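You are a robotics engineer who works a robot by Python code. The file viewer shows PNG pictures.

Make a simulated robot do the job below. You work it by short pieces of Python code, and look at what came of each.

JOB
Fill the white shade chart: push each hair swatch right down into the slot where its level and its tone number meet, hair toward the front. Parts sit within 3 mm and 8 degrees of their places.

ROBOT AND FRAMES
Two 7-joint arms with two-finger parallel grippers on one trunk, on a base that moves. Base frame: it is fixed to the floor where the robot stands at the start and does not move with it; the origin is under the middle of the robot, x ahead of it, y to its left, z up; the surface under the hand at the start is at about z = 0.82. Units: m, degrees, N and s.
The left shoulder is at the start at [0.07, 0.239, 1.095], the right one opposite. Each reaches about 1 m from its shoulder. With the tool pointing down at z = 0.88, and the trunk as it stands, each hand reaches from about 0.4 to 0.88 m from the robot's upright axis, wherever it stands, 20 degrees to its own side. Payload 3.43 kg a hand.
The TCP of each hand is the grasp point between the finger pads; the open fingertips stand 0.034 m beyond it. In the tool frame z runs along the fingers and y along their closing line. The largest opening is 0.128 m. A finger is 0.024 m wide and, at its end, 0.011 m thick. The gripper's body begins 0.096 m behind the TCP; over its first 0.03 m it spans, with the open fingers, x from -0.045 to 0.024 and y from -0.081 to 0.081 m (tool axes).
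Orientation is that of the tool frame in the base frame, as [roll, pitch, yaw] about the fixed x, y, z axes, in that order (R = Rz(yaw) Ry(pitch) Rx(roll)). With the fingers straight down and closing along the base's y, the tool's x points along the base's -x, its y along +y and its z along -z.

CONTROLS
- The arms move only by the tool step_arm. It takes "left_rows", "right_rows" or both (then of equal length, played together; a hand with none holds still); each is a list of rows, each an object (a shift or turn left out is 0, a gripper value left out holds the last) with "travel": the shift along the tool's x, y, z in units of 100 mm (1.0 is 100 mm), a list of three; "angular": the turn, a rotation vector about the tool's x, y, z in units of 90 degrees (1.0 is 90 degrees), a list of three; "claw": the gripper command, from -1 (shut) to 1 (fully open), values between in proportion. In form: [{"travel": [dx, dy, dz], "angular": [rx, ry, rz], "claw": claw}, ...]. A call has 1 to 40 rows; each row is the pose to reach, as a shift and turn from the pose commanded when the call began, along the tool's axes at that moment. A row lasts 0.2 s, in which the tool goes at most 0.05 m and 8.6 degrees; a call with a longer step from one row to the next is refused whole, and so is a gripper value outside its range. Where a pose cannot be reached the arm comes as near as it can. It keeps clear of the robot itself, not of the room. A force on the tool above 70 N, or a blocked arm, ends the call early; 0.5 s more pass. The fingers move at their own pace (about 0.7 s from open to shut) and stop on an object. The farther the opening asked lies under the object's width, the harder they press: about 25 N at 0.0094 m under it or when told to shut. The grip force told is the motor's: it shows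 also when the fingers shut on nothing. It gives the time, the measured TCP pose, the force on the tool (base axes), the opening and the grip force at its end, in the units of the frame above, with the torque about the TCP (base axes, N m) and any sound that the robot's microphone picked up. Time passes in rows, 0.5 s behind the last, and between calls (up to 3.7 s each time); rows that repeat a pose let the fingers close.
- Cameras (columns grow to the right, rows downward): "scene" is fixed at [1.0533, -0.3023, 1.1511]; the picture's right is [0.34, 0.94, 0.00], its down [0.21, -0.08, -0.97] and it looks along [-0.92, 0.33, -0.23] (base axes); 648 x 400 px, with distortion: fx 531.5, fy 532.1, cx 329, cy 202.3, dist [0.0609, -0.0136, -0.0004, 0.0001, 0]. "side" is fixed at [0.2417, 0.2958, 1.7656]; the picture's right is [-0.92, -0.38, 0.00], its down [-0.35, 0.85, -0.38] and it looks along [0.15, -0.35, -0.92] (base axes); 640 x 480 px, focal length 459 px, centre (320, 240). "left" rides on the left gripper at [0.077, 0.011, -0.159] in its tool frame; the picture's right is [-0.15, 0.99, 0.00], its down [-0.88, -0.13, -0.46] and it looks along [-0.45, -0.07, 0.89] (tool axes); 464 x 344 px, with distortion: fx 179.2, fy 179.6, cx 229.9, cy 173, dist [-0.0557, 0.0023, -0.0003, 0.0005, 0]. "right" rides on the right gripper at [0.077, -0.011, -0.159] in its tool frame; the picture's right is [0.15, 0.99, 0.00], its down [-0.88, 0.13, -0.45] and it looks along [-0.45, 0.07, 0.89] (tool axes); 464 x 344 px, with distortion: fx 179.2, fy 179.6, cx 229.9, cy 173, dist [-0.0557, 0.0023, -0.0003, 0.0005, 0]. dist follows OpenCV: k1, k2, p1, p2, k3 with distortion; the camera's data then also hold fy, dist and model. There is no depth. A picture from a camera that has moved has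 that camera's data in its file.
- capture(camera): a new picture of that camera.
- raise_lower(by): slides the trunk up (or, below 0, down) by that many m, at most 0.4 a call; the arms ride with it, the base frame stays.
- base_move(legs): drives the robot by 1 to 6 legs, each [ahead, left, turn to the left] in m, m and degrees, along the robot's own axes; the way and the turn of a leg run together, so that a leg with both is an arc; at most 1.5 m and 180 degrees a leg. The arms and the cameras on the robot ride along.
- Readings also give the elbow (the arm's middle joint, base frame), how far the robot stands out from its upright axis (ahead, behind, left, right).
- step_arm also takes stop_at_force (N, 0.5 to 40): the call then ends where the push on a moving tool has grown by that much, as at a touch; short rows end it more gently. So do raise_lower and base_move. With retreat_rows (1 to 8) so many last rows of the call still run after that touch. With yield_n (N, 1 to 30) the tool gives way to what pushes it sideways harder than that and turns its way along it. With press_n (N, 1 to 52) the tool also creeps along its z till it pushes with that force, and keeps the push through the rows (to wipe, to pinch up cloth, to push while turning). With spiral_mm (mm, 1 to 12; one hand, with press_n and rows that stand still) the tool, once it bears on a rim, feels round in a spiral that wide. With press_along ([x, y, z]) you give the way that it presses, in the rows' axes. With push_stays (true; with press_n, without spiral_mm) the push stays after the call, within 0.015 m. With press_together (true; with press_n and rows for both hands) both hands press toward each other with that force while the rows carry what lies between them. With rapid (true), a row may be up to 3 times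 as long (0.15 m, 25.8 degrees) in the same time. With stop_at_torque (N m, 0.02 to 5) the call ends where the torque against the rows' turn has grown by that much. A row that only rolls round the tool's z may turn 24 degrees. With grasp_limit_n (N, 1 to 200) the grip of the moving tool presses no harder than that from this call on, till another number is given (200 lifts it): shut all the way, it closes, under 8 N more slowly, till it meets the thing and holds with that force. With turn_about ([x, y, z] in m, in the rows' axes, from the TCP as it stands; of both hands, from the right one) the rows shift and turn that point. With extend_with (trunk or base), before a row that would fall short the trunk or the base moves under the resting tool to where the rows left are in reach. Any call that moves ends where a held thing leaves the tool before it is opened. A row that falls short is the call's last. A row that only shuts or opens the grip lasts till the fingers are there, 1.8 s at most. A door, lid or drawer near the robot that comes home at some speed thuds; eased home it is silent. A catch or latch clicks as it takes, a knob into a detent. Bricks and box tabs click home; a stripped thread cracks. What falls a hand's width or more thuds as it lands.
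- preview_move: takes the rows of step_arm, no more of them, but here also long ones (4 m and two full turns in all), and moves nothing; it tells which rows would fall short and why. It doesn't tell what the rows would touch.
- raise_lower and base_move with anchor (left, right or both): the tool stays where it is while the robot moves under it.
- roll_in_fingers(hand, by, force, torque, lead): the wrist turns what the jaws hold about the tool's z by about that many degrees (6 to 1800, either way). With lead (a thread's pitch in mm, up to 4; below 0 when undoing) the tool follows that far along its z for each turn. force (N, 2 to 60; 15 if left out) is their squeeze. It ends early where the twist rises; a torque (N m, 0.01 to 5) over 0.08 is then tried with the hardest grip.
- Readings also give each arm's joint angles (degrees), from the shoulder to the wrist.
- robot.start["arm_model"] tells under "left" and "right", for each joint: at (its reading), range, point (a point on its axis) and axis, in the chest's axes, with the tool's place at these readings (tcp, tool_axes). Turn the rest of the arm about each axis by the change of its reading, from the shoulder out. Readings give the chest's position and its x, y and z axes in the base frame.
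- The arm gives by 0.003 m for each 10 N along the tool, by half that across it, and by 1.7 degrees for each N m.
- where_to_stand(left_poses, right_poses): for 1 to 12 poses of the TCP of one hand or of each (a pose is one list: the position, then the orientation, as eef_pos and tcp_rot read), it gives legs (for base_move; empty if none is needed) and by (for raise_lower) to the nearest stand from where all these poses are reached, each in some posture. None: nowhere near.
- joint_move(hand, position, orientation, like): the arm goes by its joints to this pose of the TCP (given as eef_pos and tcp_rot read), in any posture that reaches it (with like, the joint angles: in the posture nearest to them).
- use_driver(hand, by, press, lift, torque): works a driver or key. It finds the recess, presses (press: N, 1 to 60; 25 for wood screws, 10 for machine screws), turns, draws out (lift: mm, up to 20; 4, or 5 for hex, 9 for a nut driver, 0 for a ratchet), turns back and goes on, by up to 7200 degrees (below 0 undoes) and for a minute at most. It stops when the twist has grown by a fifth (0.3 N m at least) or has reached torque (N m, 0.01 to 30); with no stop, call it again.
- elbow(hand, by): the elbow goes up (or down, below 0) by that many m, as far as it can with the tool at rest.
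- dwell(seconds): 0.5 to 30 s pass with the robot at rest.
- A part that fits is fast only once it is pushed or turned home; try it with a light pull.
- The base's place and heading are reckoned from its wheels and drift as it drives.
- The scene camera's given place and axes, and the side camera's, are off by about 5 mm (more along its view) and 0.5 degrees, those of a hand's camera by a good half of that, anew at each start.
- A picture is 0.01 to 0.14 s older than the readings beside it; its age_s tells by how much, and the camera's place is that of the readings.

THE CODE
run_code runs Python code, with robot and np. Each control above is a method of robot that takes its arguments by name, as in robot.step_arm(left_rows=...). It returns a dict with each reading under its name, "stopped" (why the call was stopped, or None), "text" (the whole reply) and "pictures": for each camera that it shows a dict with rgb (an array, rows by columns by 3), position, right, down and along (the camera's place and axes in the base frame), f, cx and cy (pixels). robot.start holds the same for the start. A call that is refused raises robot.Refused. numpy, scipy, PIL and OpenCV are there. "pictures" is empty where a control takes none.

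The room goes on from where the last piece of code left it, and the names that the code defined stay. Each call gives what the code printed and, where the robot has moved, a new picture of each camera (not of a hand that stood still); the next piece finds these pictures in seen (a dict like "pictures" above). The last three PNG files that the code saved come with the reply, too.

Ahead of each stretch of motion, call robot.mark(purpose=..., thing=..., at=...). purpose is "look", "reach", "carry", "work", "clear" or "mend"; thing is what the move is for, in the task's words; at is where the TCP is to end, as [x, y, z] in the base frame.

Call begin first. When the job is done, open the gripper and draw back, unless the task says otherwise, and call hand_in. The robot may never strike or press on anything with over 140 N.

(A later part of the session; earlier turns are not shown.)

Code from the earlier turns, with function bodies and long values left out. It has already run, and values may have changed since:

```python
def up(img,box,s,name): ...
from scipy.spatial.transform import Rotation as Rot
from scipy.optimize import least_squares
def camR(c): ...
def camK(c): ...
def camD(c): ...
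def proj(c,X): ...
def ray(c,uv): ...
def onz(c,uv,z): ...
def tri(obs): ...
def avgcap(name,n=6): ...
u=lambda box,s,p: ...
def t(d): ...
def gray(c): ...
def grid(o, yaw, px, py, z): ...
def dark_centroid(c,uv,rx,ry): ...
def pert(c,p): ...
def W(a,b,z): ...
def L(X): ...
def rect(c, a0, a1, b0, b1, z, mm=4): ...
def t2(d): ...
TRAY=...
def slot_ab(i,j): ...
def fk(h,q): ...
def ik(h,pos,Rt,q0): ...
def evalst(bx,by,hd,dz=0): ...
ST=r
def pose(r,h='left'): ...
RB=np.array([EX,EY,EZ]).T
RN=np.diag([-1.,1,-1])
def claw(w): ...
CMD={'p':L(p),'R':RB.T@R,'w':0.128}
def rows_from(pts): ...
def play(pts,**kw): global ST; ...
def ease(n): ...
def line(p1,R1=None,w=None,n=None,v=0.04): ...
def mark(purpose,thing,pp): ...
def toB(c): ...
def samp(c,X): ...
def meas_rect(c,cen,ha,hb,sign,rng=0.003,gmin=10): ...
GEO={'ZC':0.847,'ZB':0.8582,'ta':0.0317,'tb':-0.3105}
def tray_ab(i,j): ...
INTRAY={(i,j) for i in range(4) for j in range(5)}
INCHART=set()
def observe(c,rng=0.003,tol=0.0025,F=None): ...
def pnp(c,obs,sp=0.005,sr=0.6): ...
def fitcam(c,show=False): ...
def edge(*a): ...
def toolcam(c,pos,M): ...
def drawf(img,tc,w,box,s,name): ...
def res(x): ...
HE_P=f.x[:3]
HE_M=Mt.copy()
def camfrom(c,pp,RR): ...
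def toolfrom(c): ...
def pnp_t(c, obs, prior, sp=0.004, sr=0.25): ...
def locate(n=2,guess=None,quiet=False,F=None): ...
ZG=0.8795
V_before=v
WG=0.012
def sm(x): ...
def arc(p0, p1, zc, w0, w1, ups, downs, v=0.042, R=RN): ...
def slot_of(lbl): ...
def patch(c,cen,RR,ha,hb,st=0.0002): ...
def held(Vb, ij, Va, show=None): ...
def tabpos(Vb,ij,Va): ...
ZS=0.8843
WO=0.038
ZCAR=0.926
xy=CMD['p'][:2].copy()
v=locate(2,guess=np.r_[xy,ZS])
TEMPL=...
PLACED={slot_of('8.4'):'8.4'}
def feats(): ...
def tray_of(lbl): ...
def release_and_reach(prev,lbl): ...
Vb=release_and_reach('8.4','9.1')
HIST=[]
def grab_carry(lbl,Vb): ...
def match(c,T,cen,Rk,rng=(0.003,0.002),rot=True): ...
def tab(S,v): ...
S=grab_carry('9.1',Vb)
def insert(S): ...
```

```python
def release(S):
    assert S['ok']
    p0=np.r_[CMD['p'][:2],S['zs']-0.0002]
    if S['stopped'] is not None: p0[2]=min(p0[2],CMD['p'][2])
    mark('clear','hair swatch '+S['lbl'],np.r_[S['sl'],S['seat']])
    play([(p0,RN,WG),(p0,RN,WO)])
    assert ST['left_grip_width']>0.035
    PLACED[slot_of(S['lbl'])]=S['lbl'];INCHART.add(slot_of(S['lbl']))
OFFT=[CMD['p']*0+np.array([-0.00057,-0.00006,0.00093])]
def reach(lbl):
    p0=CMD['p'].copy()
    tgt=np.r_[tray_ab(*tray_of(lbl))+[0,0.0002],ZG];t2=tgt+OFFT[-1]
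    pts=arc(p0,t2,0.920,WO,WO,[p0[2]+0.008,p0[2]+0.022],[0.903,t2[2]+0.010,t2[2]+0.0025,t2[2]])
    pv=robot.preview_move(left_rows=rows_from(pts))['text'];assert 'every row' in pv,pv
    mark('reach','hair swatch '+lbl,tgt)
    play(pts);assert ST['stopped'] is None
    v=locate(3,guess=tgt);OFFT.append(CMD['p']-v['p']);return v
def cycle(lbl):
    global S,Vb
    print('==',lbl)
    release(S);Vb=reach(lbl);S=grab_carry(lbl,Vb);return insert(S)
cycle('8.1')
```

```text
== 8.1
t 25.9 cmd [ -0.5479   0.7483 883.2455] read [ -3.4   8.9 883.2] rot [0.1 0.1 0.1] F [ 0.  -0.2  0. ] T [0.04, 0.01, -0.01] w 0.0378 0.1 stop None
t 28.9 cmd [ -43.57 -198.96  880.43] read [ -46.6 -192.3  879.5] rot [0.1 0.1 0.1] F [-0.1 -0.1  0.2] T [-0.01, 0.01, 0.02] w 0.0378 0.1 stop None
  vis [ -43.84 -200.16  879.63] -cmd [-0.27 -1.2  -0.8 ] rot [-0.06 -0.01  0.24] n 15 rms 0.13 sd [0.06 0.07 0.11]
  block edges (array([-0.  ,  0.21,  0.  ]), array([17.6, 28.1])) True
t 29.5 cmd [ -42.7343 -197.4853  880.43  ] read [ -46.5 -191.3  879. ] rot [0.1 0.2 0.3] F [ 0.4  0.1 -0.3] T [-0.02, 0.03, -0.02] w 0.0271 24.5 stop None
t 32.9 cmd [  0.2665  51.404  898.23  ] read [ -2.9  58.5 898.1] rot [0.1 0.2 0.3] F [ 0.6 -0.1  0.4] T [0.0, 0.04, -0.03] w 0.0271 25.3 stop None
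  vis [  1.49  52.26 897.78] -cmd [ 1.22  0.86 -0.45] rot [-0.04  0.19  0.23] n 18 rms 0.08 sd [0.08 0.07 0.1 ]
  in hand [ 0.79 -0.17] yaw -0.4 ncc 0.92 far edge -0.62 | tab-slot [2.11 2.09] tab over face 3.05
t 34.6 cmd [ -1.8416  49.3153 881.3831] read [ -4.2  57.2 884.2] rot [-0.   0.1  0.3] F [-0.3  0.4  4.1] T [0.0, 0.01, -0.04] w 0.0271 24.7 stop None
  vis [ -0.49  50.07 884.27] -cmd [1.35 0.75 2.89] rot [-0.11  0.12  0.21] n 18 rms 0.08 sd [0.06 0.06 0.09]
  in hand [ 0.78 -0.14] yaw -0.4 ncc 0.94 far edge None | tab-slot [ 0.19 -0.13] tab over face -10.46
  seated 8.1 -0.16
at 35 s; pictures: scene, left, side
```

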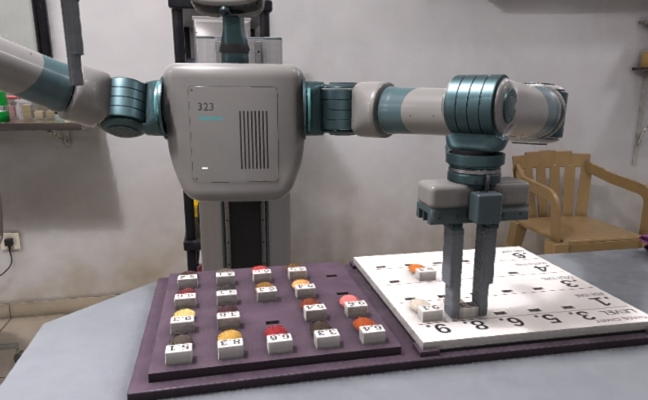

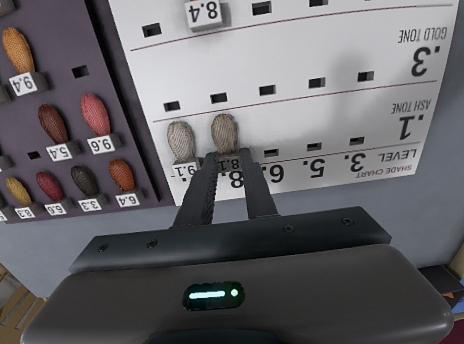

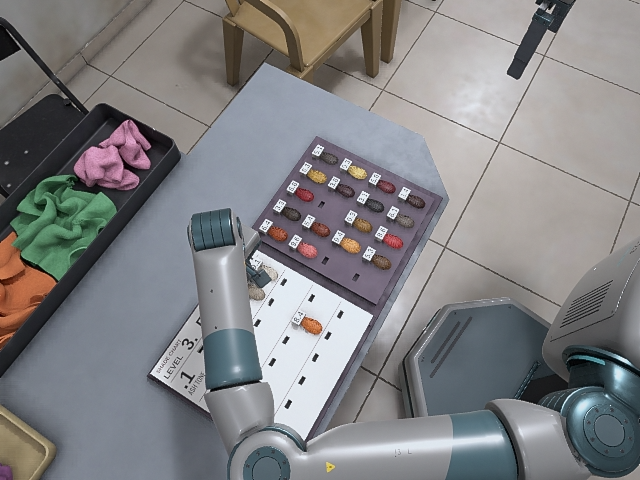

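```python
OD=[([-0.118,-0.087],[-0.57,-0.06,0.93]),([0,0],[-0.37,0.46,-0.42]),([-0.044,-0.2],[0.27,1.2,0.8]),([0,0.05],[-1.22,-0.86,0.45]),([-0.136,0.05],[-0.6,-0.65,-0.23])]
def offat(ab):
    X=np.array([o[0] for o in OD]);Y=np.array([o[1] for o in OD])/1000
    k=lambda A,B:1.0+1.0*np.exp(-(((A[:,None]-B[None])/0.2)**2).sum(2)/2)+(A@B.T)/0.25**2
    return (k(np.array([ab]),X)@np.linalg.solve(k(X,X)+0.2*np.eye(len(X)),Y))[0]
def learn(v): OD.append((list(v['p'][:2]),list((CMD['p']-v['p'])*1000)))
def reach(lbl):
    p0=CMD['p'].copy()
    tgt=np.r_[tray_ab(*tray_of(lbl))+[0,0.0002],ZG];t2=tgt+offat(tgt[:2])
    pts=arc(p0,t2,0.920,WO,WO,[p0[2]+0.008,p0[2]+0.022],[0.903,t2[2]+0.010,t2[2]+0.0025,t2[2]])
    pv=robot.preview_move(left_rows=rows_from(pts))['text'];assert 'every row' in pv,pv
    mark('reach','hair swatch '+lbl,tgt)
    play(pts);assert ST['stopped'] is None
    v=locate(3,guess=tgt);assert v['n']>=6;learn(v);return v
def grab_carry(lbl,Vb):
    ij=tray_of(lbl);cen=np.r_[tray_ab(*ij),GEO['ZB']]
    m=meas_rect(Vb['c'],cen,0.009,0.014,-1,0.0015,1.5)
    ok=m is not None and np.abs(m[1]-[0.018,0.028]).max()<0.0009
    print('  block edges',None if m is None else (np.round((m[0]-cen)*1000,2),np.round(m[1]*1000,1)),ok)
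    if ok: cen=m[0]
    TEMPL[lbl]=patch(Vb['c'],cen,np.eye(3),0.0068,0.0115)
    err=cen[:2]+[0,0.0002]-Vb['p'][:2]
    assert np.abs(err).max()<0.0035 and abs(Vb['p'][2]-ZG)<0.002,(err,Vb['p'])
    dz=Vb['p'][2]-GEO['ZB']
    off=CMD['p']-Vb['p']
    g=CMD['p']+np.r_[err,0]
    S={'lbl':lbl,'dz':dz,'Rg':Vb['R'],'seat':0.8627+dz,'sl':slot_ab(*slot_of(lbl)),'Vb':Vb}
    mark('reach','hair swatch '+lbl,g-off)
    play([(g,RN,0.031),(g,RN,WG)])
    assert 0.025<ST['left_grip_width']<0.028 and ST['left_finger_force']>20
    INTRAY.discard(ij)
    tgt=np.r_[S['sl']+[-0.0003,0.0002],S['seat']+0.0135]
    t2=tgt+offat(tgt[:2])
    pts=arc(g,t2,ZCAR,WG,WG,[g[2]+0.004,g[2]+0.014,g[2]+0.032],[t2[2]+0.012,t2[2]+0.004,t2[2]])
    pv=robot.preview_move(left_rows=rows_from(pts))['text'];assert 'every row' in pv,pv
    mark('carry','hair swatch '+lbl,tgt)
    play(pts);assert ST['stopped'] is None
    v=locate(3,guess=tgt);learn(v);S['v']=v;S['T']=tab(S,v)
    return S
BIAS=np.array([-0.0001,-0.0001])
def insert(S):
    v=S['v'];off=CMD['p']-v['p'];err=S['sl']+BIAS-S['T'][:2]
    assert np.abs(err).max()<0.004 and S['ncc']>0.7 and v['n']>=6
    xy=CMD['p'][:2]+err;z0=CMD['p'][2];zs=S['seat']+off[2]
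    zz=[z0-0.0008,zs+0.0105,zs+0.0085,zs+0.0055,zs+0.002,zs-0.0015,zs-0.004]
    if z0<zs+0.0122: zz[0]=z0
    mark('work','hair swatch '+S['lbl'],np.r_[S['sl'],S['seat']])
    r=play([(np.r_[xy,z],RN,WG) for z in zz],stop_at_force=11)
    zr=L(pose(r)[0])[2]
    v2=locate(2,guess=np.r_[xy-off[:2],S['seat'] if zr<S['seat']+0.004 else zr]);S['v2']=v2;S['T2']=tab(S,v2)
    S['zs']=zs;S['stopped']=r['stopped']
    if r['stopped'] is not None:
        CMD['p']=v2['p']+off
    S['ok']=abs(v2['p'][2]-S['seat'])<0.0007
    HIST.append(S);print('  seated' if S['ok'] else '  NOT SEATED',S['lbl'],round((v2['p'][2]-S['seat'])*1000,2))
    return S['ok']
for lbl in('6.1','5.1'):
    if not cycle(lbl): break
```

```text
== 6.1
t 35.4 cmd [ -1.8416  49.3153 884.6831] read [ -4.4  56.  885.4] rot [0.1 0.2 0.3] F [ 0.7 -0.  -0.7] T [0.02, 0.0, 0.02] w 0.0379 0.1 stop None
t 39.9 cmd [-192.8454 -254.151   880.5928] read [-194.8 -246.5  879.4] rot [0.1 0.2 0.3] F [-0.   0.1  0.7] T [-0.02, 0.04, -0.02] w 0.0379 0.1 stop None
  vis [-192.92 -252.85  879.3 ] -cmd [-0.08  1.3  -1.29] rot [0.   0.02 0.32] n 13 rms 0.15 sd [0.18 0.13 0.34]
  block edges (array([0.17, 0.25, 0.  ]), array([17.6, 27.7])) True
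t 40.5 cmd [-192.7503 -255.9491  880.5928] read [-195.4 -247.7  878.7] rot [ 0.1 -0.2  0.2] F [ 0.1 -0.3  0. ] T [-0.02, -0.01, 0.02] w 0.0271 25.0 stop None
t 45.4 cmd [ -1.2458  99.6026 897.4756] read [ -2.9 105.4 898.4] rot [ 0.1 -0.1  0.2] F [-0.4 -0.4 -0.3] T [-0.01, 0.0, 0.02] w 0.0271 24.8 stop None
  vis [  0.17  99.1  897.68] -cmd [ 1.42 -0.5   0.21] rot [-0.07 -0.13  0.25] n 17 rms 0.1 sd [0.09 0.07 0.16]
  in hand [0.38 0.27] yaw -0.3 ncc 0.96 far edge -0.45 | tab-slot [ 0.66 -0.68] tab over face 3.28
t 47.1 cmd [ -2.004  100.1853 879.8963] read [ -3.2 106.6 883.7] rot [ 0.3 -0.4  0.1] F [3.2 2.5 8.1] T [0.18, -0.1, 0.04] w 0.0271 25.0 stop None
  vis [ -0.86 100.08 884.01] -cmd [ 1.14 -0.1   4.11] rot [ 0.16 -0.48  0.29] n 15 rms 0.09 sd [0.07 0.07 0.13]
  in hand [0.38 0.29] yaw -0.2 ncc 0.97 far edge -0.88 | tab-slot [-0.08  0.51] tab over face -10.39
  seated 6.1 -0.09
== 5.1
t 48.6 cmd [ -2.004  100.1853 883.6963] read [ -6.  108.4 882.6] rot [0.2 0.  0.2] F [ 0.3 -0.1 -0.2] T [0.01, -0.02, -0.01] w 0.0382 0.0 stop None
t 53.2 cmd [  32.5024 -309.7987  880.3463] read [  30.2 -303.   880.1] rot [0.3 0.  0.2] F [ 0.2  0.1 -0.4] T [-0.04, -0.01, 0.0] w 0.0382 0.2 stop None
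  vis [  31.48 -310.38  879.51] -cmd [-1.03 -0.58 -0.84] rot [ 0.09 -0.06  0.22] n 9 rms 0.08 sd [0.1  0.08 0.27]
  block edges (array([-0.05, -0.08,  0.  ]), array([18. , 27.9])) True
t 54.2 cmd [  32.9724 -310.3988  880.3463] read [  30.3 -303.   879.7] rot [0.4 0.  0.2] F [ 0.2 -1.3  0.2] T [0.0, 0.03, -0.03] w 0.027 24.5 stop None
t 59.2 cmd [ -1.6558 150.1122 897.5557] read [ -4.6 155.8 898.5] rot [0.3 0.  0.2] F [ 0.   0.7 -0.3] T [0.01, -0.01, 0.0] w 0.027 24.7 stop None
  vis [ -0.54 149.37 898.39] -cmd [ 1.12 -0.74  0.84] rot [ 0.01 -0.04  0.22] n 15 rms 0.08 sd [0.09 0.08 0.19]
  in hand [ 0.19 -0.11] yaw -1.2 ncc 0.92 far edge -0.42 | tab-slot [-0.36 -0.77] tab over face 3.79
t 60.9 cmd [ -1.4008 150.7839 879.4698] read [ -5.8 158.6 886.3] rot [ 0.2 -0.2  0.2] F [ 0.5 -0.   8.5] T [0.14, 0.03, -0.07] w 0.027 25.1 stop None
  vis [ -0.51 150.6  884.6 ] -cmd [ 0.89 -0.19  5.13] rot [ 0.07 -0.13  0.21] n 12 rms 0.09 sd [0.09 0.08 0.27]
  in hand [ 0.15 -0.16] yaw -0.8 ncc 0.93 far edge -0.85 | tab-slot [-0.29  0.46] tab over face -10.01
  seated 5.1 0.29
at 61 s; pictures: scene, left, side
```

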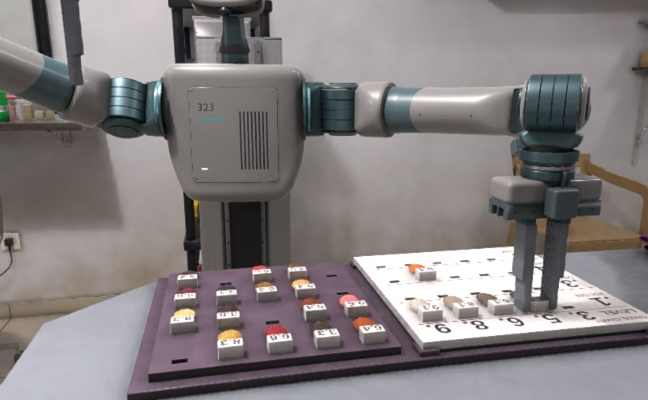

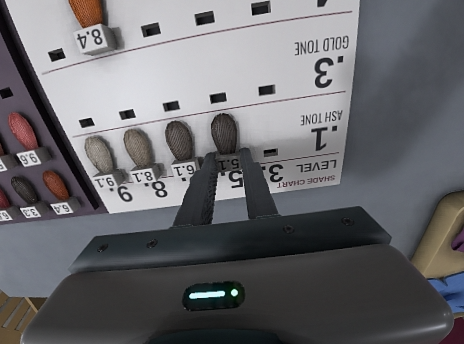

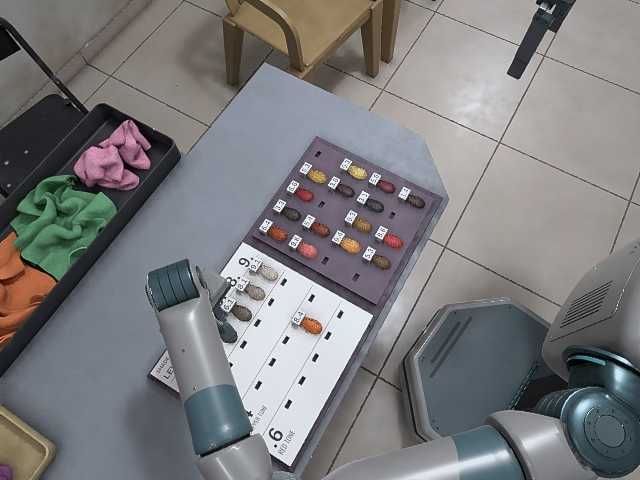

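```python
CPOS={}
def observe(c,rng=0.003,tol=0.0022,F=None):
    obs=[]
    for key,X,ha,hb,sg in feats():
        if (X-c['position'])@c['along']<0.05: continue
        m=meas_rect(c,X,ha,hb,sg,rng,3 if key[0]=='E' else 10)
        if m is None or np.abs(m[1]-[2*ha,2*hb]).max()>(0.0015 if key[0]=='E' else tol): continue
        obs.append((key,X,proj(c,m[0])[0],m[1]))
    for ij,lbl in PLACED.items():
        X=np.r_[slot_ab(*ij)+(np.mean(CPOS[ij],0) if ij in CPOS else 0),0.8627]
        if (X-c['position'])@c['along']<0.05 or patch(c,X,np.eye(3),0.011,0.016,0.004) is None: continue
        k=min(rng,0.003)
        q,ncc=match(c,TEMPL[lbl],X,np.eye(3),(k,k) if rng>0.0035 else (0.001,0.001),rot=False)
        if ncc>0.8: obs.append((('C',)+ij,X,proj(c,X+[q[0],q[1],0])[0],np.array([ncc,0])))
    return obs
def cres(v):
    out={}
    for o in v['obs']:
        if o[0][0]=='C':
            d=ray(v['c'],o[2])[0];Y=v['c']['position']+d*(0.8627-v['c']['position'][2])/d[2]
            out[o[0][1:]]=Y[:2]-slot_ab(*o[0][1:])
    return out
import time;t0=time.time()
v=locate(3,guess=S['v2']['p']);print(time.time()-t0)
for o,e in zip(v['obs'],v['e']): print(o[0],np.round(o[3]*1000,1),np.round(e,2))
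print({k:np.round(a*1000,2) for k,a in cres(v).items()})
for Sx in HIST[-2:]:
    c=Sx['Vb']['c'];INTRAY.add(tray_of(Sx['lbl']));ob=observe(c,0.002);INTRAY.discard(tray_of(Sx['lbl']))
    print([(o[0],np.round(proj(c,o[1])[0]-o[2],2).tolist()) for o in ob if o[0][0] in 'E'])
```

```text
vis [ -0.46 150.62 884.39] -cmd [ 0.94 -0.16  4.92] rot [ 0.03 -0.1   0.21] n 16 rms 0.16 sd [0.09 0.07 0.23]
2.9889519214630127
('T', 0, 3) [17.8 27.8] [0.03 0.12]
('T', 0, 4) [17.7 27.6] [-0.01  0.22]
('S', 0, 4) [ 8.7 16.5] [-0.15  0.15]
('S', 1, 0) [ 8.7 16.5] [-0.07 -0.08]
('S', 1, 1) [ 8.7 16.7] [-0.15 -0.01]
('S', 1, 2) [ 8.4 16.6] [-0.   -0.03]
('S', 1, 3) [ 8.6 16.6] [0.04 0.05]
('T', 1, 4) [17.4 27.5] [ 0.05 -0.02]
('S', 1, 4) [ 8.4 16.5] [-0.05  0.01]
('S', 2, 0) [ 8.8 16.7] [-0.   -0.16]
('S', 2, 2) [ 8.9 16.7] [ 0.03 -0.18]
('S', 2, 3) [ 8.7 16.7] [-0.1  -0.12]
('C', 2, 1) [974.7   0. ] [0.34 0.43]
('C', 0, 0) [959.9   0. ] [ 0.04 -0.07]
('C', 0, 1) [961.2   0. ] [ 0.32 -0.05]
('C', 0, 2) [899.1   0. ] [-0.04  0.41]
{(2, 1): array([-0.39, -0.16]), (0, 0): array([ 0.06, -0.11]), (0, 1): array([-0.02, -0.4 ]), (0, 2): array([-0.52,  0.19])}
[(('E', 2, 4), [-0.02, -0.1]), (('E', 3, 4), [0.06, -0.13])]
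[(('E', 1, 2), [-0.02, -0.23])]
at 61 s; pictures: none, as the robot has not moved
```

```python
def pnp_t(c,obs,prior,sp=0.003,sr=0.2):
    X=np.array([o[1] for o in obs]);uv=np.array([o[2] for o in obs]);pp,RR=prior
    sg=np.array([(0.17 if o[0][1:] in CPOS else 0.35) if o[0][0]=='C' else (0.16 if o[0][0]=='E' else 0.12) for o in obs])[:,None]
    def mk(p):
        d=dict(c);R2=Rot.from_rotvec(p[3:]).as_matrix()@RR
        d['position']=pp+p[:3]+R2@HE_P;d['right'],d['down'],d['along']=HE_M@R2.T;return d
    f=least_squares(lambda p:np.r_[((proj(mk(p),X)-uv)/sg).ravel(),p[:3]/sp,(p[3:]-np.radians([0,-0.08,0.22]))/np.radians(sr)],np.zeros(6),loss='soft_l1',x_scale=0.001)
    sd=np.sqrt(np.diag(np.linalg.inv(f.jac.T@f.jac)))
    return mk(f.x),proj(mk(f.x),X)-uv,sd
def update_cpos(v):
    fixed=[o for o in v['obs'] if o[0][0]!='C']
    if len(fixed)<7 or v['sd'][:2].max()>0.00013: return
    for k,d in cres(v).items():
        if np.linalg.norm(slot_ab(*k)-v['p'][:2])<0.17 and np.abs(d).max()<0.0012: CPOS.setdefault(k,[]).append(d)
update_cpos(v)
BIAS=np.array([0.0,-0.0003])
def cycle(lbl):
    global S,Vb
    print('==',lbl)
    release(S);Vb=reach(lbl);update_cpos(Vb);S=grab_carry(lbl,Vb);update_cpos(S['v']);ok=insert(S);update_cpos(S['v2']);return ok
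for lbl in('3.1','9.3'):
    if not cycle(lbl): break
```

```text
== 3.1
t 61.7 cmd [ -1.4008 150.7839 883.2698] read [ -4.1 157.1 884.5] rot [0.3 0.1 0.1] F [-0.3  0.4 -0.7] T [0.01, 0.02, -0.01] w 0.0381 0.1 stop None
t 66.5 cmd [-117.6979 -255.0754  880.6354] read [-118.5 -247.8  880.6] rot [0.3 0.1 0.1] F [ 0.  -0.1 -0.6] T [-0.01, 0.01, -0.03] w 0.0381 0.0 stop None
  vis [-116.92 -255.09  879.9 ] -cmd [ 0.78 -0.01 -0.73] rot [ 0.21 -0.21  0.23] n 15 rms 0.1 sd [0.08 0.06 0.13]
  block edges (array([-0.01,  0.05,  0.  ]), array([17.7, 27.9])) True
t 67.1 cmd [-118.7878 -254.8371  880.6354] read [-119.1 -248.   879.2] rot [0.5 0.  0.2] F [-0.3  0.2 -0.3] T [-0.01, -0.03, 0.0] w 0.0274 24.6 stop None
t 72.2 cmd [ -1.6228 200.7526 897.4501] read [ -4.9 208.1 897.5] rot [0.3 0.1 0.2] F [-0.2  0.1 -0.2] T [-0.01, 0.01, 0.0] w 0.0274 25.0 stop None
  vis [ -0.24 200.77 897.08] -cmd [ 1.38  0.02 -0.37] rot [0.12 0.05 0.24] n 16 rms 0.11 sd [0.12 0.09 0.29]
  in hand [-0.63 -0.12] yaw -0.2 ncc 0.9 far edge -0.46 | tab-slot [-1.01  0.65] tab over face 2.08
t 73.9 cmd [ -0.6101 199.7993 881.0703] read [ -3.3 207.  885.7] rot [0.4 0.  0.2] F [-0.9  0.9  3.5] T [0.03, 0.02, 0.0] w 0.0274 24.7 stop None
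  vis [  0.78 199.93 884.25] -cmd [1.39 0.13 3.18] rot [0.16 0.06 0.23] n 15 rms 0.11 sd [0.12 0.09 0.24]
  in hand [-0.65 -0.1 ] yaw -0.2 ncc 0.9 far edge -1.42 | tab-slot [-0.03 -0.13] tab over face -10.75
  seated 3.1 -0.46
== 9.3
t 74.8 cmd [ -0.6101 199.7993 884.8703] read [ -2.7 206.4 885.8] rot [0.4 0.  0.3] F [-0.2 -0.5  0.1] T [0.0, -0.01, -0.03] w 0.0379 0.1 stop None
t 80.0 cmd [ -42.592  -310.5791  880.3916] read [ -44.9 -304.3  880.7] rot [ 0.1 -0.3  0.2] F [-0.   0.3 -0.1] T [0.0, -0.01, 0.01] w 0.0379 0.1 stop None
  vis [ -42.77 -311.17  879.98] -cmd [-0.18 -0.59 -0.41] rot [-0.04 -0.3   0.18] n 14 rms 0.11 sd [0.09 0.08 0.21]
  block edges (array([-0.03,  0.01,  0.  ]), array([17.8, 27.9])) True
t 80.7 cmd [ -42.8474 -310.2951  880.3916] read [ -45.2 -303.4  879.4] rot [ 0.2 -0.2  0.2] F [0.4 0.3 0.9] T [-0.01, 0.01, 0.02] w 0.0269 25.2 stop None
t 85.0 cmd [-69.0029   0.1241 898.3981] read [-72.3   8.9 899.7] rot [ 0.1 -0.2  0.2] F [0.9 0.4 0.2] T [0.01, 0.02, 0.02] w 0.0269 24.6 stop None
  vis [-68.55   0.65 898.42] -cmd [0.46 0.53 0.02] rot [-0.03 -0.09  0.21] n 28 rms 0.11 sd [0.06 0.06 0.06]
  in hand [ 0.9  -0.23] yaw 0.0 ncc 0.93 far edge -0.31 | tab-slot [0.28 0.42] tab over face 3.34
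t 86.7 cmd [-69.2875  -0.5974 880.7615] read [-73.3   6.4 883.4] rot [ 0.2 -0.3  0.2] F [1.2 2.9 4.9] T [0.07, -0.01, -0.01] w 0.0269 24.8 stop None
  vis [-68.91  -0.13 883.68] -cmd [0.38 0.47 2.91] rot [ 0.09 -0.18  0.23] n 26 rms 0.11 sd [0.05 0.06 0.06]
  in hand [ 0.89 -0.22] yaw 0.1 ncc 0.94 far edge None | tab-slot [-0.02 -0.24] tab over face -11.4
  NOT SEATED 9.3 -1.1
at 87 s; pictures: scene, left, side
```

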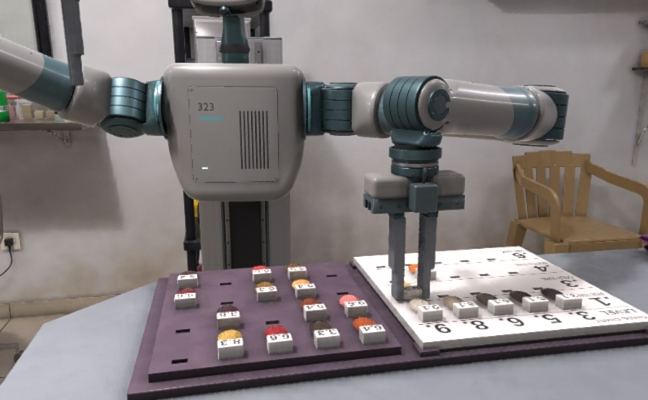

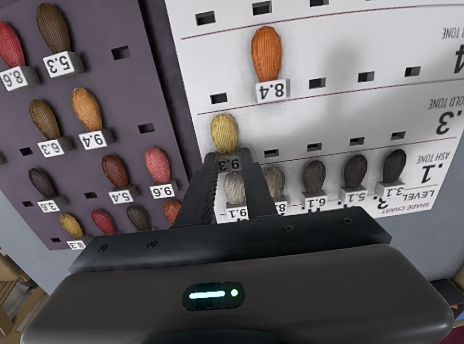

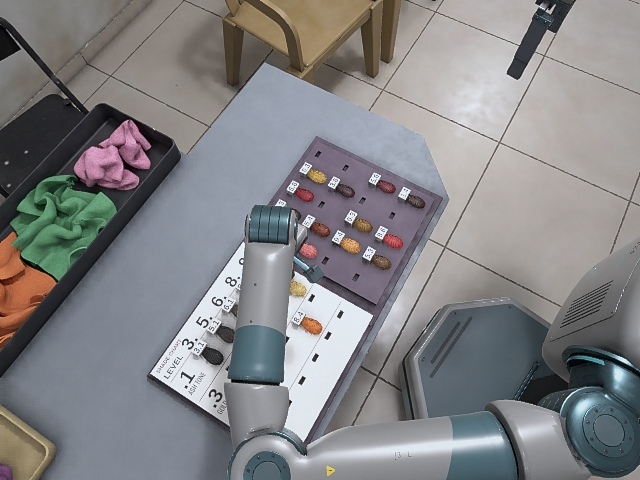

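```python
S['ok']=True
def grab_carry(lbl,Vb):
    ij=tray_of(lbl);cen=np.r_[tray_ab(*ij),GEO['ZB']]
    m=meas_rect(Vb['c'],cen,0.009,0.014,-1,0.0015,1.5)
    ok=m is not None and np.abs(m[1]-[0.018,0.028]).max()<0.0009
    print('  block edges',None if m is None else (np.round((m[0]-cen)*1000,2),np.round(m[1]*1000,1)),ok)
    if ok: cen=m[0]
    TEMPL[lbl]=patch(Vb['c'],cen,np.eye(3),0.0068,0.0115)
    err=cen[:2]+[0,0.0002]-Vb['p'][:2]
    assert np.abs(err).max()<0.0035 and abs(Vb['p'][2]-ZG)<0.002,(err,Vb['p'])
    off=CMD['p']-Vb['p']
    g=CMD['p']+np.r_[err,0]
    mark('reach','hair swatch '+lbl,g-off)
    play([(g,RN,0.031),(g,RN,WG)])
    assert 0.025<ST['left_grip_width']<0.028 and ST['left_finger_force']>20
    INTRAY.discard(ij)
    Vg=locate(2,guess=g-off)
    dz=Vg['p'][2]-GEO['ZB']
    S={'lbl':lbl,'dz':dz,'Rg':Vg['R'],'seat':0.8627+dz,'sl':slot_ab(*slot_of(lbl)),'Vb':Vb,'Vg':Vg}
    tgt=np.r_[S['sl']+[-0.0003,0.0002],S['seat']+0.0135]
    t2=tgt+offat(tgt[:2])
    pts=arc(g,t2,ZCAR,WG,WG,[g[2]+0.004,g[2]+0.014,g[2]+0.032],[t2[2]+0.012,t2[2]+0.004,t2[2]])
    pv=robot.preview_move(left_rows=rows_from(pts))['text'];assert 'every row' in pv,pv
    mark('carry','hair swatch '+lbl,tgt)
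    play(pts);assert ST['stopped'] is None
    v=locate(3,guess=tgt);learn(v);S['v']=v;S['T']=tab(S,v)
    return S
BIAS=np.array([0.0,-0.00015])
def insert(S):
    v=S['v'];off=CMD['p']-v['p'];err=S['sl']+BIAS-S['T'][:2]
    assert np.abs(err).max()<0.004 and S['ncc']>0.7 and v['n']>=6
    xy=CMD['p'][:2]+err;z0=CMD['p'][2];zs=S['seat']+off[2]
    zz=[z0-0.0008,zs+0.0105,zs+0.0085,zs+0.0055,zs+0.002,zs-0.0018,zs-0.0045]
    if z0<zs+0.0122: zz[0]=z0
    mark('work','hair swatch '+S['lbl'],np.r_[S['sl'],S['seat']])
    r=play([(np.r_[xy,z],RN,WG) for z in zz],stop_at_force=12)
    zr=L(pose(r)[0])[2]
    v2=locate(2,guess=np.r_[xy-off[:2],S['seat'] if zr<S['seat']+0.004 else zr]);S['v2']=v2;S['T2']=tab(S,v2)
    S['zs']=zs;S['stopped']=r['stopped']
    if r['stopped'] is not None:
        CMD['p']=v2['p']+off
    S['ok']=-0.0015<v2['p'][2]-S['seat']<0.0007 and r['stopped'] is None and r['left_contact_force'][2]>2.5
    HIST.append(S);print('  seated' if S['ok'] else '  CHECK',S['lbl'],round((v2['p'][2]-S['seat'])*1000,2))
    return S['ok']
for lbl in('8.3','6.3'):
    if not cycle(lbl): break
```

```text
== 8.3
t 87.4 cmd [-69.2875  -0.5974 884.5615] read [-73.5   4.9 884.7] rot [0.3 0.  0.3] F [-0.6  0.   0.2] T [0.01, -0.01, -0.02] w 0.0379 0.1 stop None
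t 91.6 cmd [  32.548  -253.9417  880.1165] read [  29.4 -247.5  878.4] rot [ 0.3 -0.1  0.3] F [ 0.8 -0.4 -0.1] T [0.02, 0.0, -0.01] w 0.0379 0.1 stop None
  vis [  31.18 -255.26  879.24] -cmd [-1.37 -1.32 -0.88] rot [ 0.14 -0.02  0.14] n 10 rms 0.11 sd [0.1  0.09 0.2 ]
  block edges (array([-0.2 , -0.12,  0.  ]), array([18. , 27.7])) True
t 92.6 cmd [  33.1656 -253.6997  880.1165] read [  30.7 -246.4  879.9] rot [0.5 0.1 0.2] F [-0.4  0.6 -0.4] T [0.02, 0.01, 0.01] w 0.0272 25.1 stop None
  vis [  32.05 -254.57  879.24] -cmd [-1.12 -0.87 -0.88] rot [0.3  0.06 0.14] n 9 rms 0.1 sd [0.13 0.09 0.22]
t 97.0 cmd [-69.1545  49.9272 897.4484] read [-71.7  57.2 897.9] rot [0.4 0.2 0.2] F [ 0.8 -0.3 -0.4] T [-0.01, 0.02, 0.03] w 0.0272 25.2 stop None
  vis [-68.5   51.13 897.44] -cmd [ 0.65  1.2  -0.01] rot [0.19 0.01 0.22] n 27 rms 0.11 sd [0.07 0.06 0.09]
  in hand [-0.29 -0.16] yaw -0.5 ncc 0.9 far edge -0.13 | tab-slot [-0.79  1.  ] tab over face 3.1
t 98.8 cmd [-68.3689  48.7822 879.5468] read [-71.6  54.4 894.6] rot [ 0.2 -0.2  0.2] F [-0.   0.1  0.4] T [-0.01, 0.0, -0.02] w 0.0272 24.9 stop stopped in row 6 (left hand): the force on the tool changed by as much as was asked; the commanded pose now lies on the row's line, as far along as the tool got
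  vis [-67.13  48.91 893.77] -cmd [ 1.24  0.13 14.22] rot [ 0.07 -0.26  0.22] n 26 rms 0.1 sd [0.06 0.06 0.08]
  in hand [-0.3  -0.17] yaw -0.5 ncc 0.91 far edge -0.21 | tab-slot [ 0.81 -1.34] tab over face -0.57
  CHECK 8.3 9.73
at 99 s; pictures: scene, left, side
```

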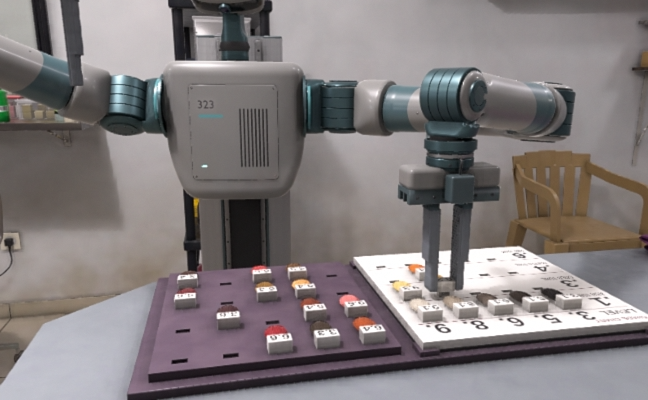

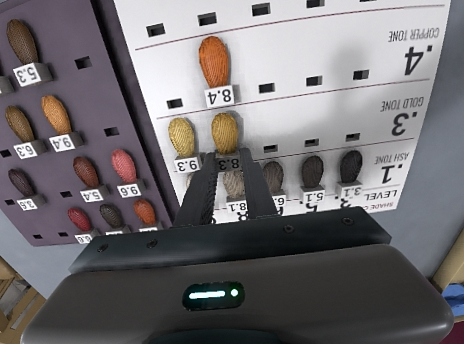

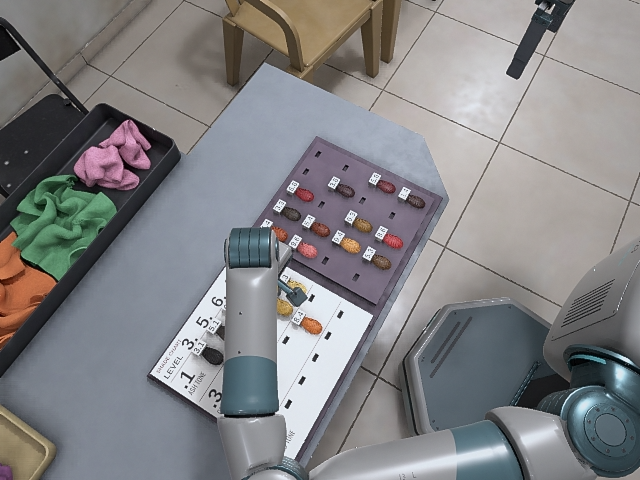

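```python
CMD['p'][:2]=[-0.0683689,0.0487822]
def retry(S,blend=0.75):
    v=S['v2'];T=S['T2'];off=CMD['p']-v['p'];mo=offat(v['p'][:2])
    err=S['sl']-T[:2]+(1-blend)*(mo-off)[:2]
    xy0=CMD['p'][:2].copy();z0=CMD['p'][2];zs=S['seat']+off[2]
    pts=[(np.r_[xy0+0.6*err,z0],RN,WG),(np.r_[xy0+err,z0-0.0008],RN,WG)]+[(np.r_[xy0+err,z],RN,WG) for z in(z0-0.002,zs+0.005,zs+0.002,zs-0.0018,zs-0.0045)]
    mark('mend','hair swatch '+S['lbl'],np.r_[S['sl'],S['seat']])
    r=play(pts,stop_at_force=12)
    return after_push(S,r,off,zs)
def after_push(S,r,off,zs):
    zr=L(pose(r)[0])[2]
    v2=locate(2,guess=np.r_[CMD['p'][:2]-off[:2],S['seat'] if zr<S['seat']+0.004 else zr]);S['v2']=v2;S['T2']=tab(S,v2)
    S['zs']=zs;S['stopped']=r['stopped']
    if r['stopped'] is not None: CMD['p'][2]=v2['p'][2]+off[2]
    S['ok']=-0.0015<v2['p'][2]-S['seat']<0.0007 and (r['stopped'] is not None or r['left_contact_force'][2]>2.5)
    print('  seated' if S['ok'] else '  CHECK',S['lbl'],round((v2['p'][2]-S['seat'])*1000,2))
    return S['ok']
retry(S)
```

```text
t 100.5 cmd [-69.067   50.0413 879.5468] read [-71.2  56.  883.6] rot [ 0.5 -0.2  0.2] F [1.6 2.5 7.4] T [0.16, 0.01, -0.02] w 0.0271 24.6 stop None
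  vis [-68.37  49.99 883.91] -cmd [ 0.7  -0.06  4.36] rot [ 0.3  -0.39  0.23] n 24 rms 0.09 sd [0.06 0.06 0.08]
  in hand [-0.3 -0.2] yaw -0.5 ncc 0.93 far edge None | tab-slot [-0.32 -0.1 ] tab over face -10.44
  seated 8.3 -0.13
at 100 s; pictures: scene, left, side
```

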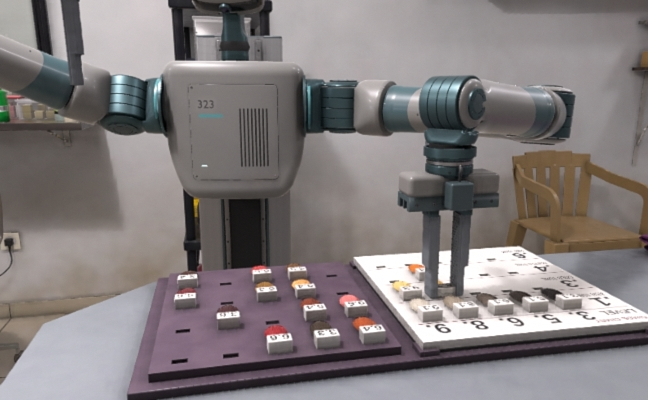

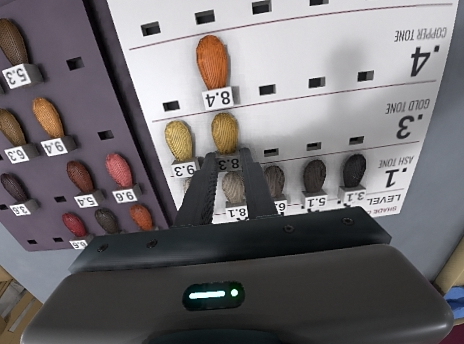

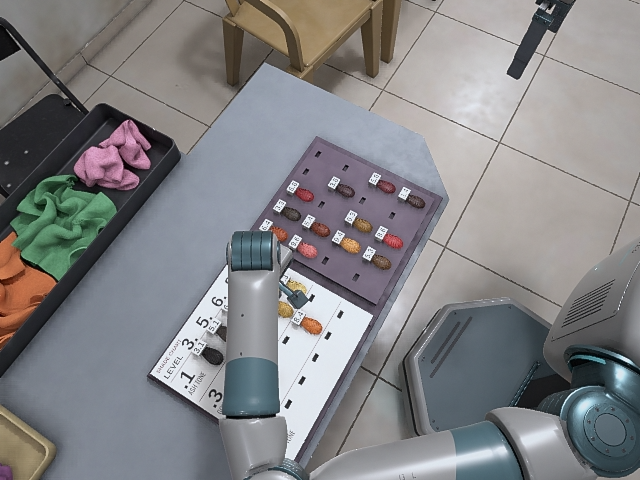

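```python
for ab,d,F in (([0,0],(0.53,-0.05),(-0.5,-0.3)),([0,0.05],(1.35,0.75),(-0.3,0.4)),([0,0.1],(1.14,-0.1),(3.2,2.5)),([0,0.15],(0.89,-0.19),(0.5,0)),([0,0.2],(1.39,0.13),(-0.9,0.9)),([-0.068,0],(0.38,0.47),(1.2,2.9)),([-0.068,0.05],(1.24,0.13),(0,0)),([-0.068,0.05],(0.7,-0.06),(1.6,2.5))):
    OD.append((ab,[-(d[0]-0.1*F[0]),-(d[1]-0.1*F[1]),offat(ab)[2]*1000]))
print(np.round([offat(slot_ab(i,j))*1000 for i in(1,2,3) for j in(0,2,4)],2))
def insert(S,blend=0.55):
    v=S['v'];off=CMD['p']-v['p'];mo=offat(v['p'][:2])
    err=S['sl']-S['T'][:2]+(1-blend)*(mo-off)[:2]
    assert np.abs(err).max()<0.004 and S['ncc']>0.7 and v['n']>=6
    xy=CMD['p'][:2]+err;z0=CMD['p'][2];zs=S['seat']+off[2]
    zz=[z0-0.0008,zs+0.0105,zs+0.0085,zs+0.0055,zs+0.002,zs-0.0018,zs-0.0045]
    if z0<zs+0.0122: zz[0]=z0
    mark('work','hair swatch '+S['lbl'],np.r_[S['sl'],S['seat']])
    r=play([(np.r_[xy,z],RN,WG) for z in zz],stop_at_force=12)
    HIST.append(S);ok=after_push(S,r,off,zs)
    F=RB.T@np.array(r['left_contact_force'])
    OD.append((list(S['sl']),list((CMD['p']-S['v2']['p'])[:2]*1000+0.1*F[:2])+[off[2]*1000]))
    return ok
for lbl in('6.3','5.3','3.3'):
    if not cycle(lbl): break
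```

```text
[[-0.61 -0.24  0.11]
 [-0.97 -0.31 -0.18]
 [-1.21 -0.1  -0.16]
 [-0.57 -0.61  0.22]
 [-0.83 -0.61 -0.12]
 [-1.08 -0.4  -0.15]
 [-0.51 -0.97  0.34]
 [-0.71 -0.89 -0.02]
 [-0.97 -0.68 -0.11]]
== 6.3
t 101.2 cmd [-69.067   50.0413 883.8468] read [-71.1  56.2 883.5] rot [0.  0.  0.1] F [ 0.2 -0.4 -0.5] T [0.01, 0.0, 0.01] w 0.0378 0.1 stop None
t 105.3 cmd [-118.1674 -198.9176  880.4033] read [-120.8 -193.   878.8] rot [0.  0.  0.2] F [-0.9 -0.1  0.5] T [0.04, 0.0, 0.02] w 0.0378 0.1 stop None
  vis [-118.26 -199.97  879.52] -cmd [-0.1  -1.05 -0.89] rot [-0.04 -0.19  0.21] n 15 rms 0.12 sd [0.07 0.08 0.1 ]
  block edges (array([-0.02,  0.11,  0.  ]), array([17.5, 28.1])) True
t 106.1 cmd [-117.9208 -197.7363  880.4033] read [-120.1 -190.6  879.4] rot [0.  0.  0.1] F [ 0.1 -1.4  0.4] T [-0.08, 0.01, -0.04] w 0.0267 25.1 stop None
  vis [-118.53 -198.11  879.82] -cmd [-0.61 -0.37 -0.58] rot [-0.08 -0.21  0.2 ] n 14 rms 0.1 sd [0.07 0.07 0.09]
t 110.4 cmd [-69.2774  99.8605 897.9459] read [-73.9 107.5 896.5] rot [-0.   0.1  0.2] F [-0.4  0.5 -1. ] T [0.0, -0.01, 0.01] w 0.0267 25.1 stop None
  vis [-69.09 100.82 896.65] -cmd [ 0.19  0.96 -1.29] rot [-0.12 -0.09  0.23] n 27 rms 0.13 sd [0.07 0.06 0.11]
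  in hand [ 0.02 -0.13] yaw -0.1 ncc 0.91 far edge None | tab-slot [-1.1   0.63] tab over face 1.73
t 112.1 cmd [-68.4751  99.4589 881.4169] read [-72.5 105.9 885.3] rot [0.1 0.  0.2] F [0.9 3.2 6.1] T [0.03, -0.02, -0.03] w 0.0267 25.3 stop None
  vis [-67.95  99.99 884.34] -cmd [0.53 0.53 2.93] rot [-0.03 -0.2   0.24] n 25 rms 0.11 sd [0.06 0.06 0.1 ]
  in hand [ 0.01 -0.13] yaw -0.2 ncc 0.93 far edge None | tab-slot [ 0.12 -0.12] tab over face -10.58
  seated 6.3 -0.28
== 5.3
t 112.9 cmd [-68.4751  99.4589 885.7169] read [-73.3 105.6 885.6] rot [0.1 0.1 0.2] F [0.4 0.3 0.9] T [0.02, 0.01, 0.01] w 0.0379 0.0 stop None
t 117.1 cmd [-193.3324 -143.4327  880.3956] read [-197.1 -136.1  879.4] rot [0.2 0.  0.3] F [-1.   0.1 -0.7] T [0.0, 0.01, -0.01] w 0.0379 0.0 stop None
  vis [-194.22 -142.74  879.37] -cmd [-0.88  0.7  -1.03] rot [ 0.07 -0.07  0.24] n 12 rms 0.1 sd [0.08 0.13 0.09]
  block edges (array([-0.08,  0.12,  0.  ]), array([17.5, 28.2])) True
t 117.8 cmd [-192.1985 -143.478   880.3956] read [-195.6 -136.7  880.2] rot [0.2 0.1 0.3] F [-0.1  1.2 -0.3] T [0.0, 0.01, 0.0] w 0.0267 25.4 stop None
  vis [-193.31 -142.42  879.75] -cmd [-1.11  1.05 -0.65] rot [ 0.04 -0.11  0.21] n 12 rms 0.13 sd [0.09 0.12 0.09]
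t 121.9 cmd [-69.1996 149.8647 898.3571] read [-73.2 158.6 898.4] rot [0.1 0.1 0.3] F [ 0.4 -0.1  0.3] T [0.03, 0.03, 0.01] w 0.0267 25.1 stop None
  vis [-68.67 151.34 897.68] -cmd [ 0.53  1.47 -0.68] rot [-0.05  0.03  0.27] n 26 rms 0.1 sd [0.08 0.06 0.15]
  in hand [ 0.69 -0.14] yaw -0.3 ncc 0.94 far edge None | tab-slot [-0.06  1.14] tab over face 2.83
t 123.6 cmd [-69.27   149.1204 880.7258] read [-74.4 155.7 883.9] rot [ 0.2 -0.1  0.3] F [1.9 1.6 5.6] T [0.05, 0.0, -0.02] w 0.0267 25.6 stop None
  vis [-69.06 150.05 884.07] -cmd [0.21 0.93 3.35] rot [-0.   -0.08  0.26] n 23 rms 0.09 sd [0.08 0.06 0.16]
  in hand [ 0.68 -0.14] yaw -0.2 ncc 0.91 far edge None | tab-slot [-0.38 -0.1 ] tab over face -10.78
  seated 5.3 -0.48
== 3.3
t 124.4 cmd [-69.27   149.1204 885.0258] read [-72.7 156.6 885.2] rot [0.2 0.1 0.3] F [0.  0.7 0.5] T [0.02, -0.03, 0.03] w 0.038 0.1 stop None
t 128.0 cmd [  32.2347 -141.8698  879.8327] read [  28.6 -135.8  880.2] rot [0.2 0.1 0.3] F [ 0.3  0.7 -0.4] T [0.0, 0.03, 0.06] w 0.038 0.0 stop None
  vis [  32.86 -142.28  879.36] -cmd [ 0.62 -0.41 -0.47] rot [-0.08  0.05  0.16] n 15 rms 0.16 sd [0.07 0.07 0.14]
  block edges (array([-0.35,  0.09,  0.  ]), array([17.8, 27.5])) True
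t 128.8 cmd [  31.0342 -142.3997  879.8327] read [  28.7 -135.8  879.9] rot [0.3 0.  0.3] F [2.6 0.8 0. ] T [0.0, -0.08, -0.03] w 0.0269 25.0 stop None
  vis [  31.73 -143.06  879.23] -cmd [ 0.69 -0.66 -0.61] rot [-0.02 -0.05  0.21] n 15 rms 0.16 sd [0.06 0.09 0.13]
t 132.7 cmd [-69.0016 199.6169 898.0732] read [-72.5 206.1 898.4] rot [0.2 0.1 0.3] F [-0.5  0.3  0. ] T [0.0, -0.03, 0.02] w 0.0269 25.1 stop None
  vis [-68.3  200.17 898.4 ] -cmd [0.7  0.55 0.32] rot [0.01 0.08 0.27] n 23 rms 0.12 sd [0.1  0.08 0.2 ]
  in hand [-0.86 -0.11] yaw -0.2 ncc 0.96 far edge None | tab-slot [-1.26  0.08] tab over face 4.07
t 134.4 cmd [-67.7401 199.5254 879.2024] read [-72.  207.3 885.8] rot [0.3 0.2 0.2] F [-0.9  1.8 10.2] T [0.06, 0.13, -0.01] w 0.0269 25.1 stop None
  vis [-67.42 200.61 884.3 ] -cmd [0.32 1.08 5.09] rot [0.08 0.17 0.3 ] n 21 rms 0.1 sd [0.09 0.07 0.18]
  in hand [-0.88 -0.1 ] yaw -0.2 ncc 0.95 far edge None | tab-slot [-0.47  0.58] tab over face -10.03
  seated 3.3 0.27
at 134 s; pictures: scene, left, side
```

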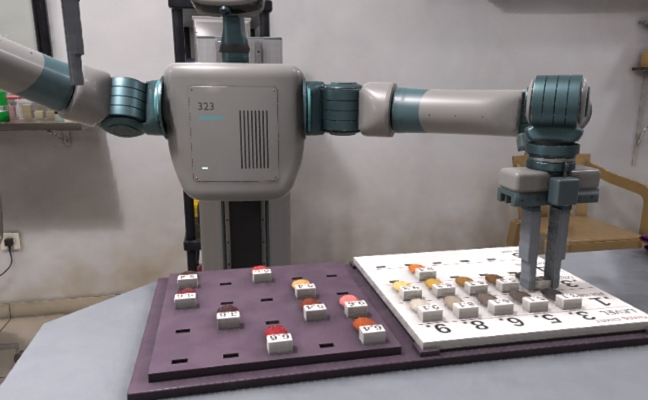

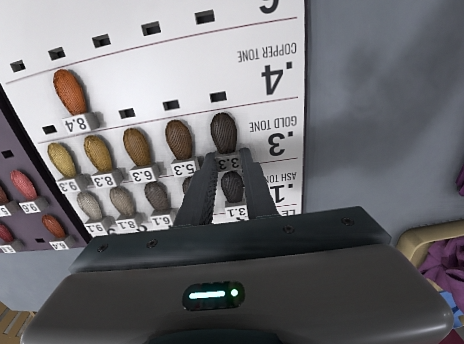

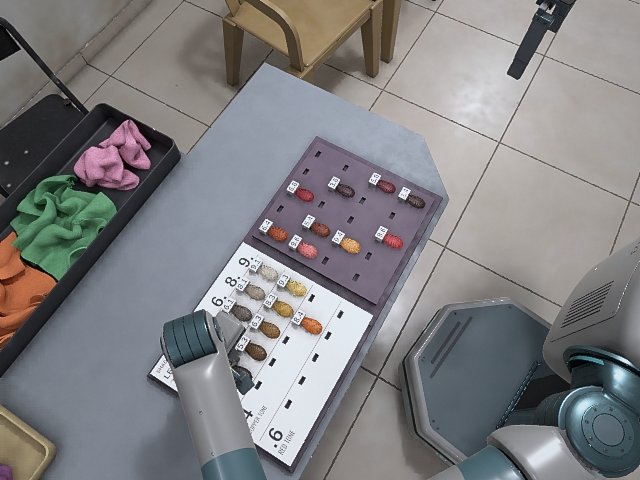

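```python
for lbl in('3.4','5.4'):
    if not cycle(lbl): break
```

```text
== 3.4
t 135.2 cmd [-67.7401 199.5254 883.5024] read [-71.2 206.1 884.2] rot [ 0.1 -0.2  0.2] F [ 0.2 -0.3  1.2] T [0.04, 0.01, 0.02] w 0.0379 0.1 stop None
t 140.4 cmd [-192.9124 -311.7708  880.6099] read [-194.9 -304.8  879.6] rot [ 0.1 -0.2  0.2] F [-0.5 -0.2 -0.4] T [0.0, -0.01, 0.01] w 0.0379 0.1 stop None
  vis [-194.23 -310.37  880.47] -cmd [-1.32  1.4  -0.14] rot [ 0.04 -0.33  0.27] n 9 rms 0.15 sd [0.29 0.12 0.45]
  block edges (array([0.18, 0.01, 0.  ]), array([17.5, 28. ])) True
t 140.8 cmd [-191.5012 -312.2904  880.6099] read [-195.  -304.7  879. ] rot [0.3 0.  0.1] F [-2.1  0.6  1.5] T [0.04, 0.06, -0.04] w 0.027 25.3 stop None
  vis [-192.61 -311.17  879.63] -cmd [-1.11  1.12 -0.98] rot [ 0.15 -0.2   0.31] n 8 rms 0.16 sd [0.31 0.18 0.39]
t 146.2 cmd [-136.4998  198.9719  898.259 ] read [-139.5  205.4  898. ] rot [ 0.2 -0.1  0.1] F [0.3 0.2 0.4] T [0.02, 0.02, -0.02] w 0.027 25.3 stop None
  vis [-135.32  199.62  898.23] -cmd [ 1.18  0.65 -0.02] rot [ 0.04 -0.21  0.25] n 21 rms 0.1 sd [0.11 0.09 0.26]
  in hand [ 0.77 -0.09] yaw 0.0 ncc 0.96 far edge None | tab-slot [ 1.52 -0.49] tab over face 3.51
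t 147.9 cmd [-137.7588  199.3135  879.9561] read [-141.1  206.3  884.6] rot [ 0.3 -0.2  0.2] F [0.1 2.1 9.8] T [0.0, 0.04, -0.02] w 0.027 25.3 stop None
  vis [-136.73  199.89  884.08] -cmd [1.03 0.58 4.12] rot [ 0.04 -0.23  0.27] n 20 rms 0.08 sd [0.1  0.08 0.2 ]
  in hand [ 0.75 -0.09] yaw -0.0 ncc 0.93 far edge -1.95 | tab-slot [ 0.12 -0.22] tab over face -10.65
  seated 3.4 -0.35
== 5.4
t 148.7 cmd [-137.7588  199.3135  884.2561] read [-141.3  205.7  884.3] rot [ 0.3 -0.1  0.2] F [0.1 1.3 0.2] T [-0.03, -0.04, 0.03] w 0.0379 0.1 stop None
t 153.2 cmd [ -43.2329 -142.274   880.0894] read [ -46.4 -135.8  879.6] rot [ 0.3 -0.1  0.2] F [-1.   0.5 -0.7] T [0.0, -0.01, 0.02] w 0.0379 0.0 stop None
  vis [ -43.3  -142.48  878.74] -cmd [-0.07 -0.21 -1.35] rot [ 0.1  -0.05  0.22] n 20 rms 0.17 sd [0.06 0.07 0.09]
  block edges (array([-0.16,  0.11,  0.  ]), array([17.7, 27.4])) True
t 154.2 cmd [ -43.0918 -142.5839  880.0894] read [ -45.8 -134.7  879. ] rot [0.5 0.1 0.2] F [-0.   0.9 -0.3] T [-0.03, -0.05, -0.02] w 0.0271 24.6 stop None
  vis [ -43.31 -143.02  878.73] -cmd [-0.21 -0.44 -1.36] rot [0.17 0.04 0.21] n 20 rms 0.18 sd [0.06 0.08 0.09]
t 158.5 cmd [-136.8682  149.3317  897.2613] read [-140.2  157.3  897.5] rot [0.3 0.  0.3] F [ 0.2 -0.1  0.4] T [-0.04, -0.01, -0.01] w 0.0271 25.2 stop None
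  vis [-135.84  151.1   896.82] -cmd [ 1.03  1.77 -0.44] rot [ 0.17 -0.07  0.3 ] n 23 rms 0.07 sd [0.09 0.07 0.18]
  in hand [ 0.24 -0.14] yaw -0.2 ncc 0.94 far edge None | tab-slot [0.47 1.03] tab over face 2.99
t 160.2 cmd [-137.1676  148.6299  879.4742] read [-141.9  156.2  884.1] rot [ 0.4 -0.2  0.2] F [0.3 2.9 8.3] T [0.06, 0.08, 0.01] w 0.0271 24.8 stop None
  vis [-136.66  149.84  883.56] -cmd [0.5  1.21 4.09] rot [ 0.21 -0.12  0.3 ] n 20 rms 0.08 sd [0.09 0.07 0.17]
  in hand [ 0.23 -0.11] yaw -0.3 ncc 0.94 far edge None | tab-slot [-0.33 -0.17] tab over face -10.27
  seated 5.4 0.03
at 160 s; pictures: scene, left, side
```

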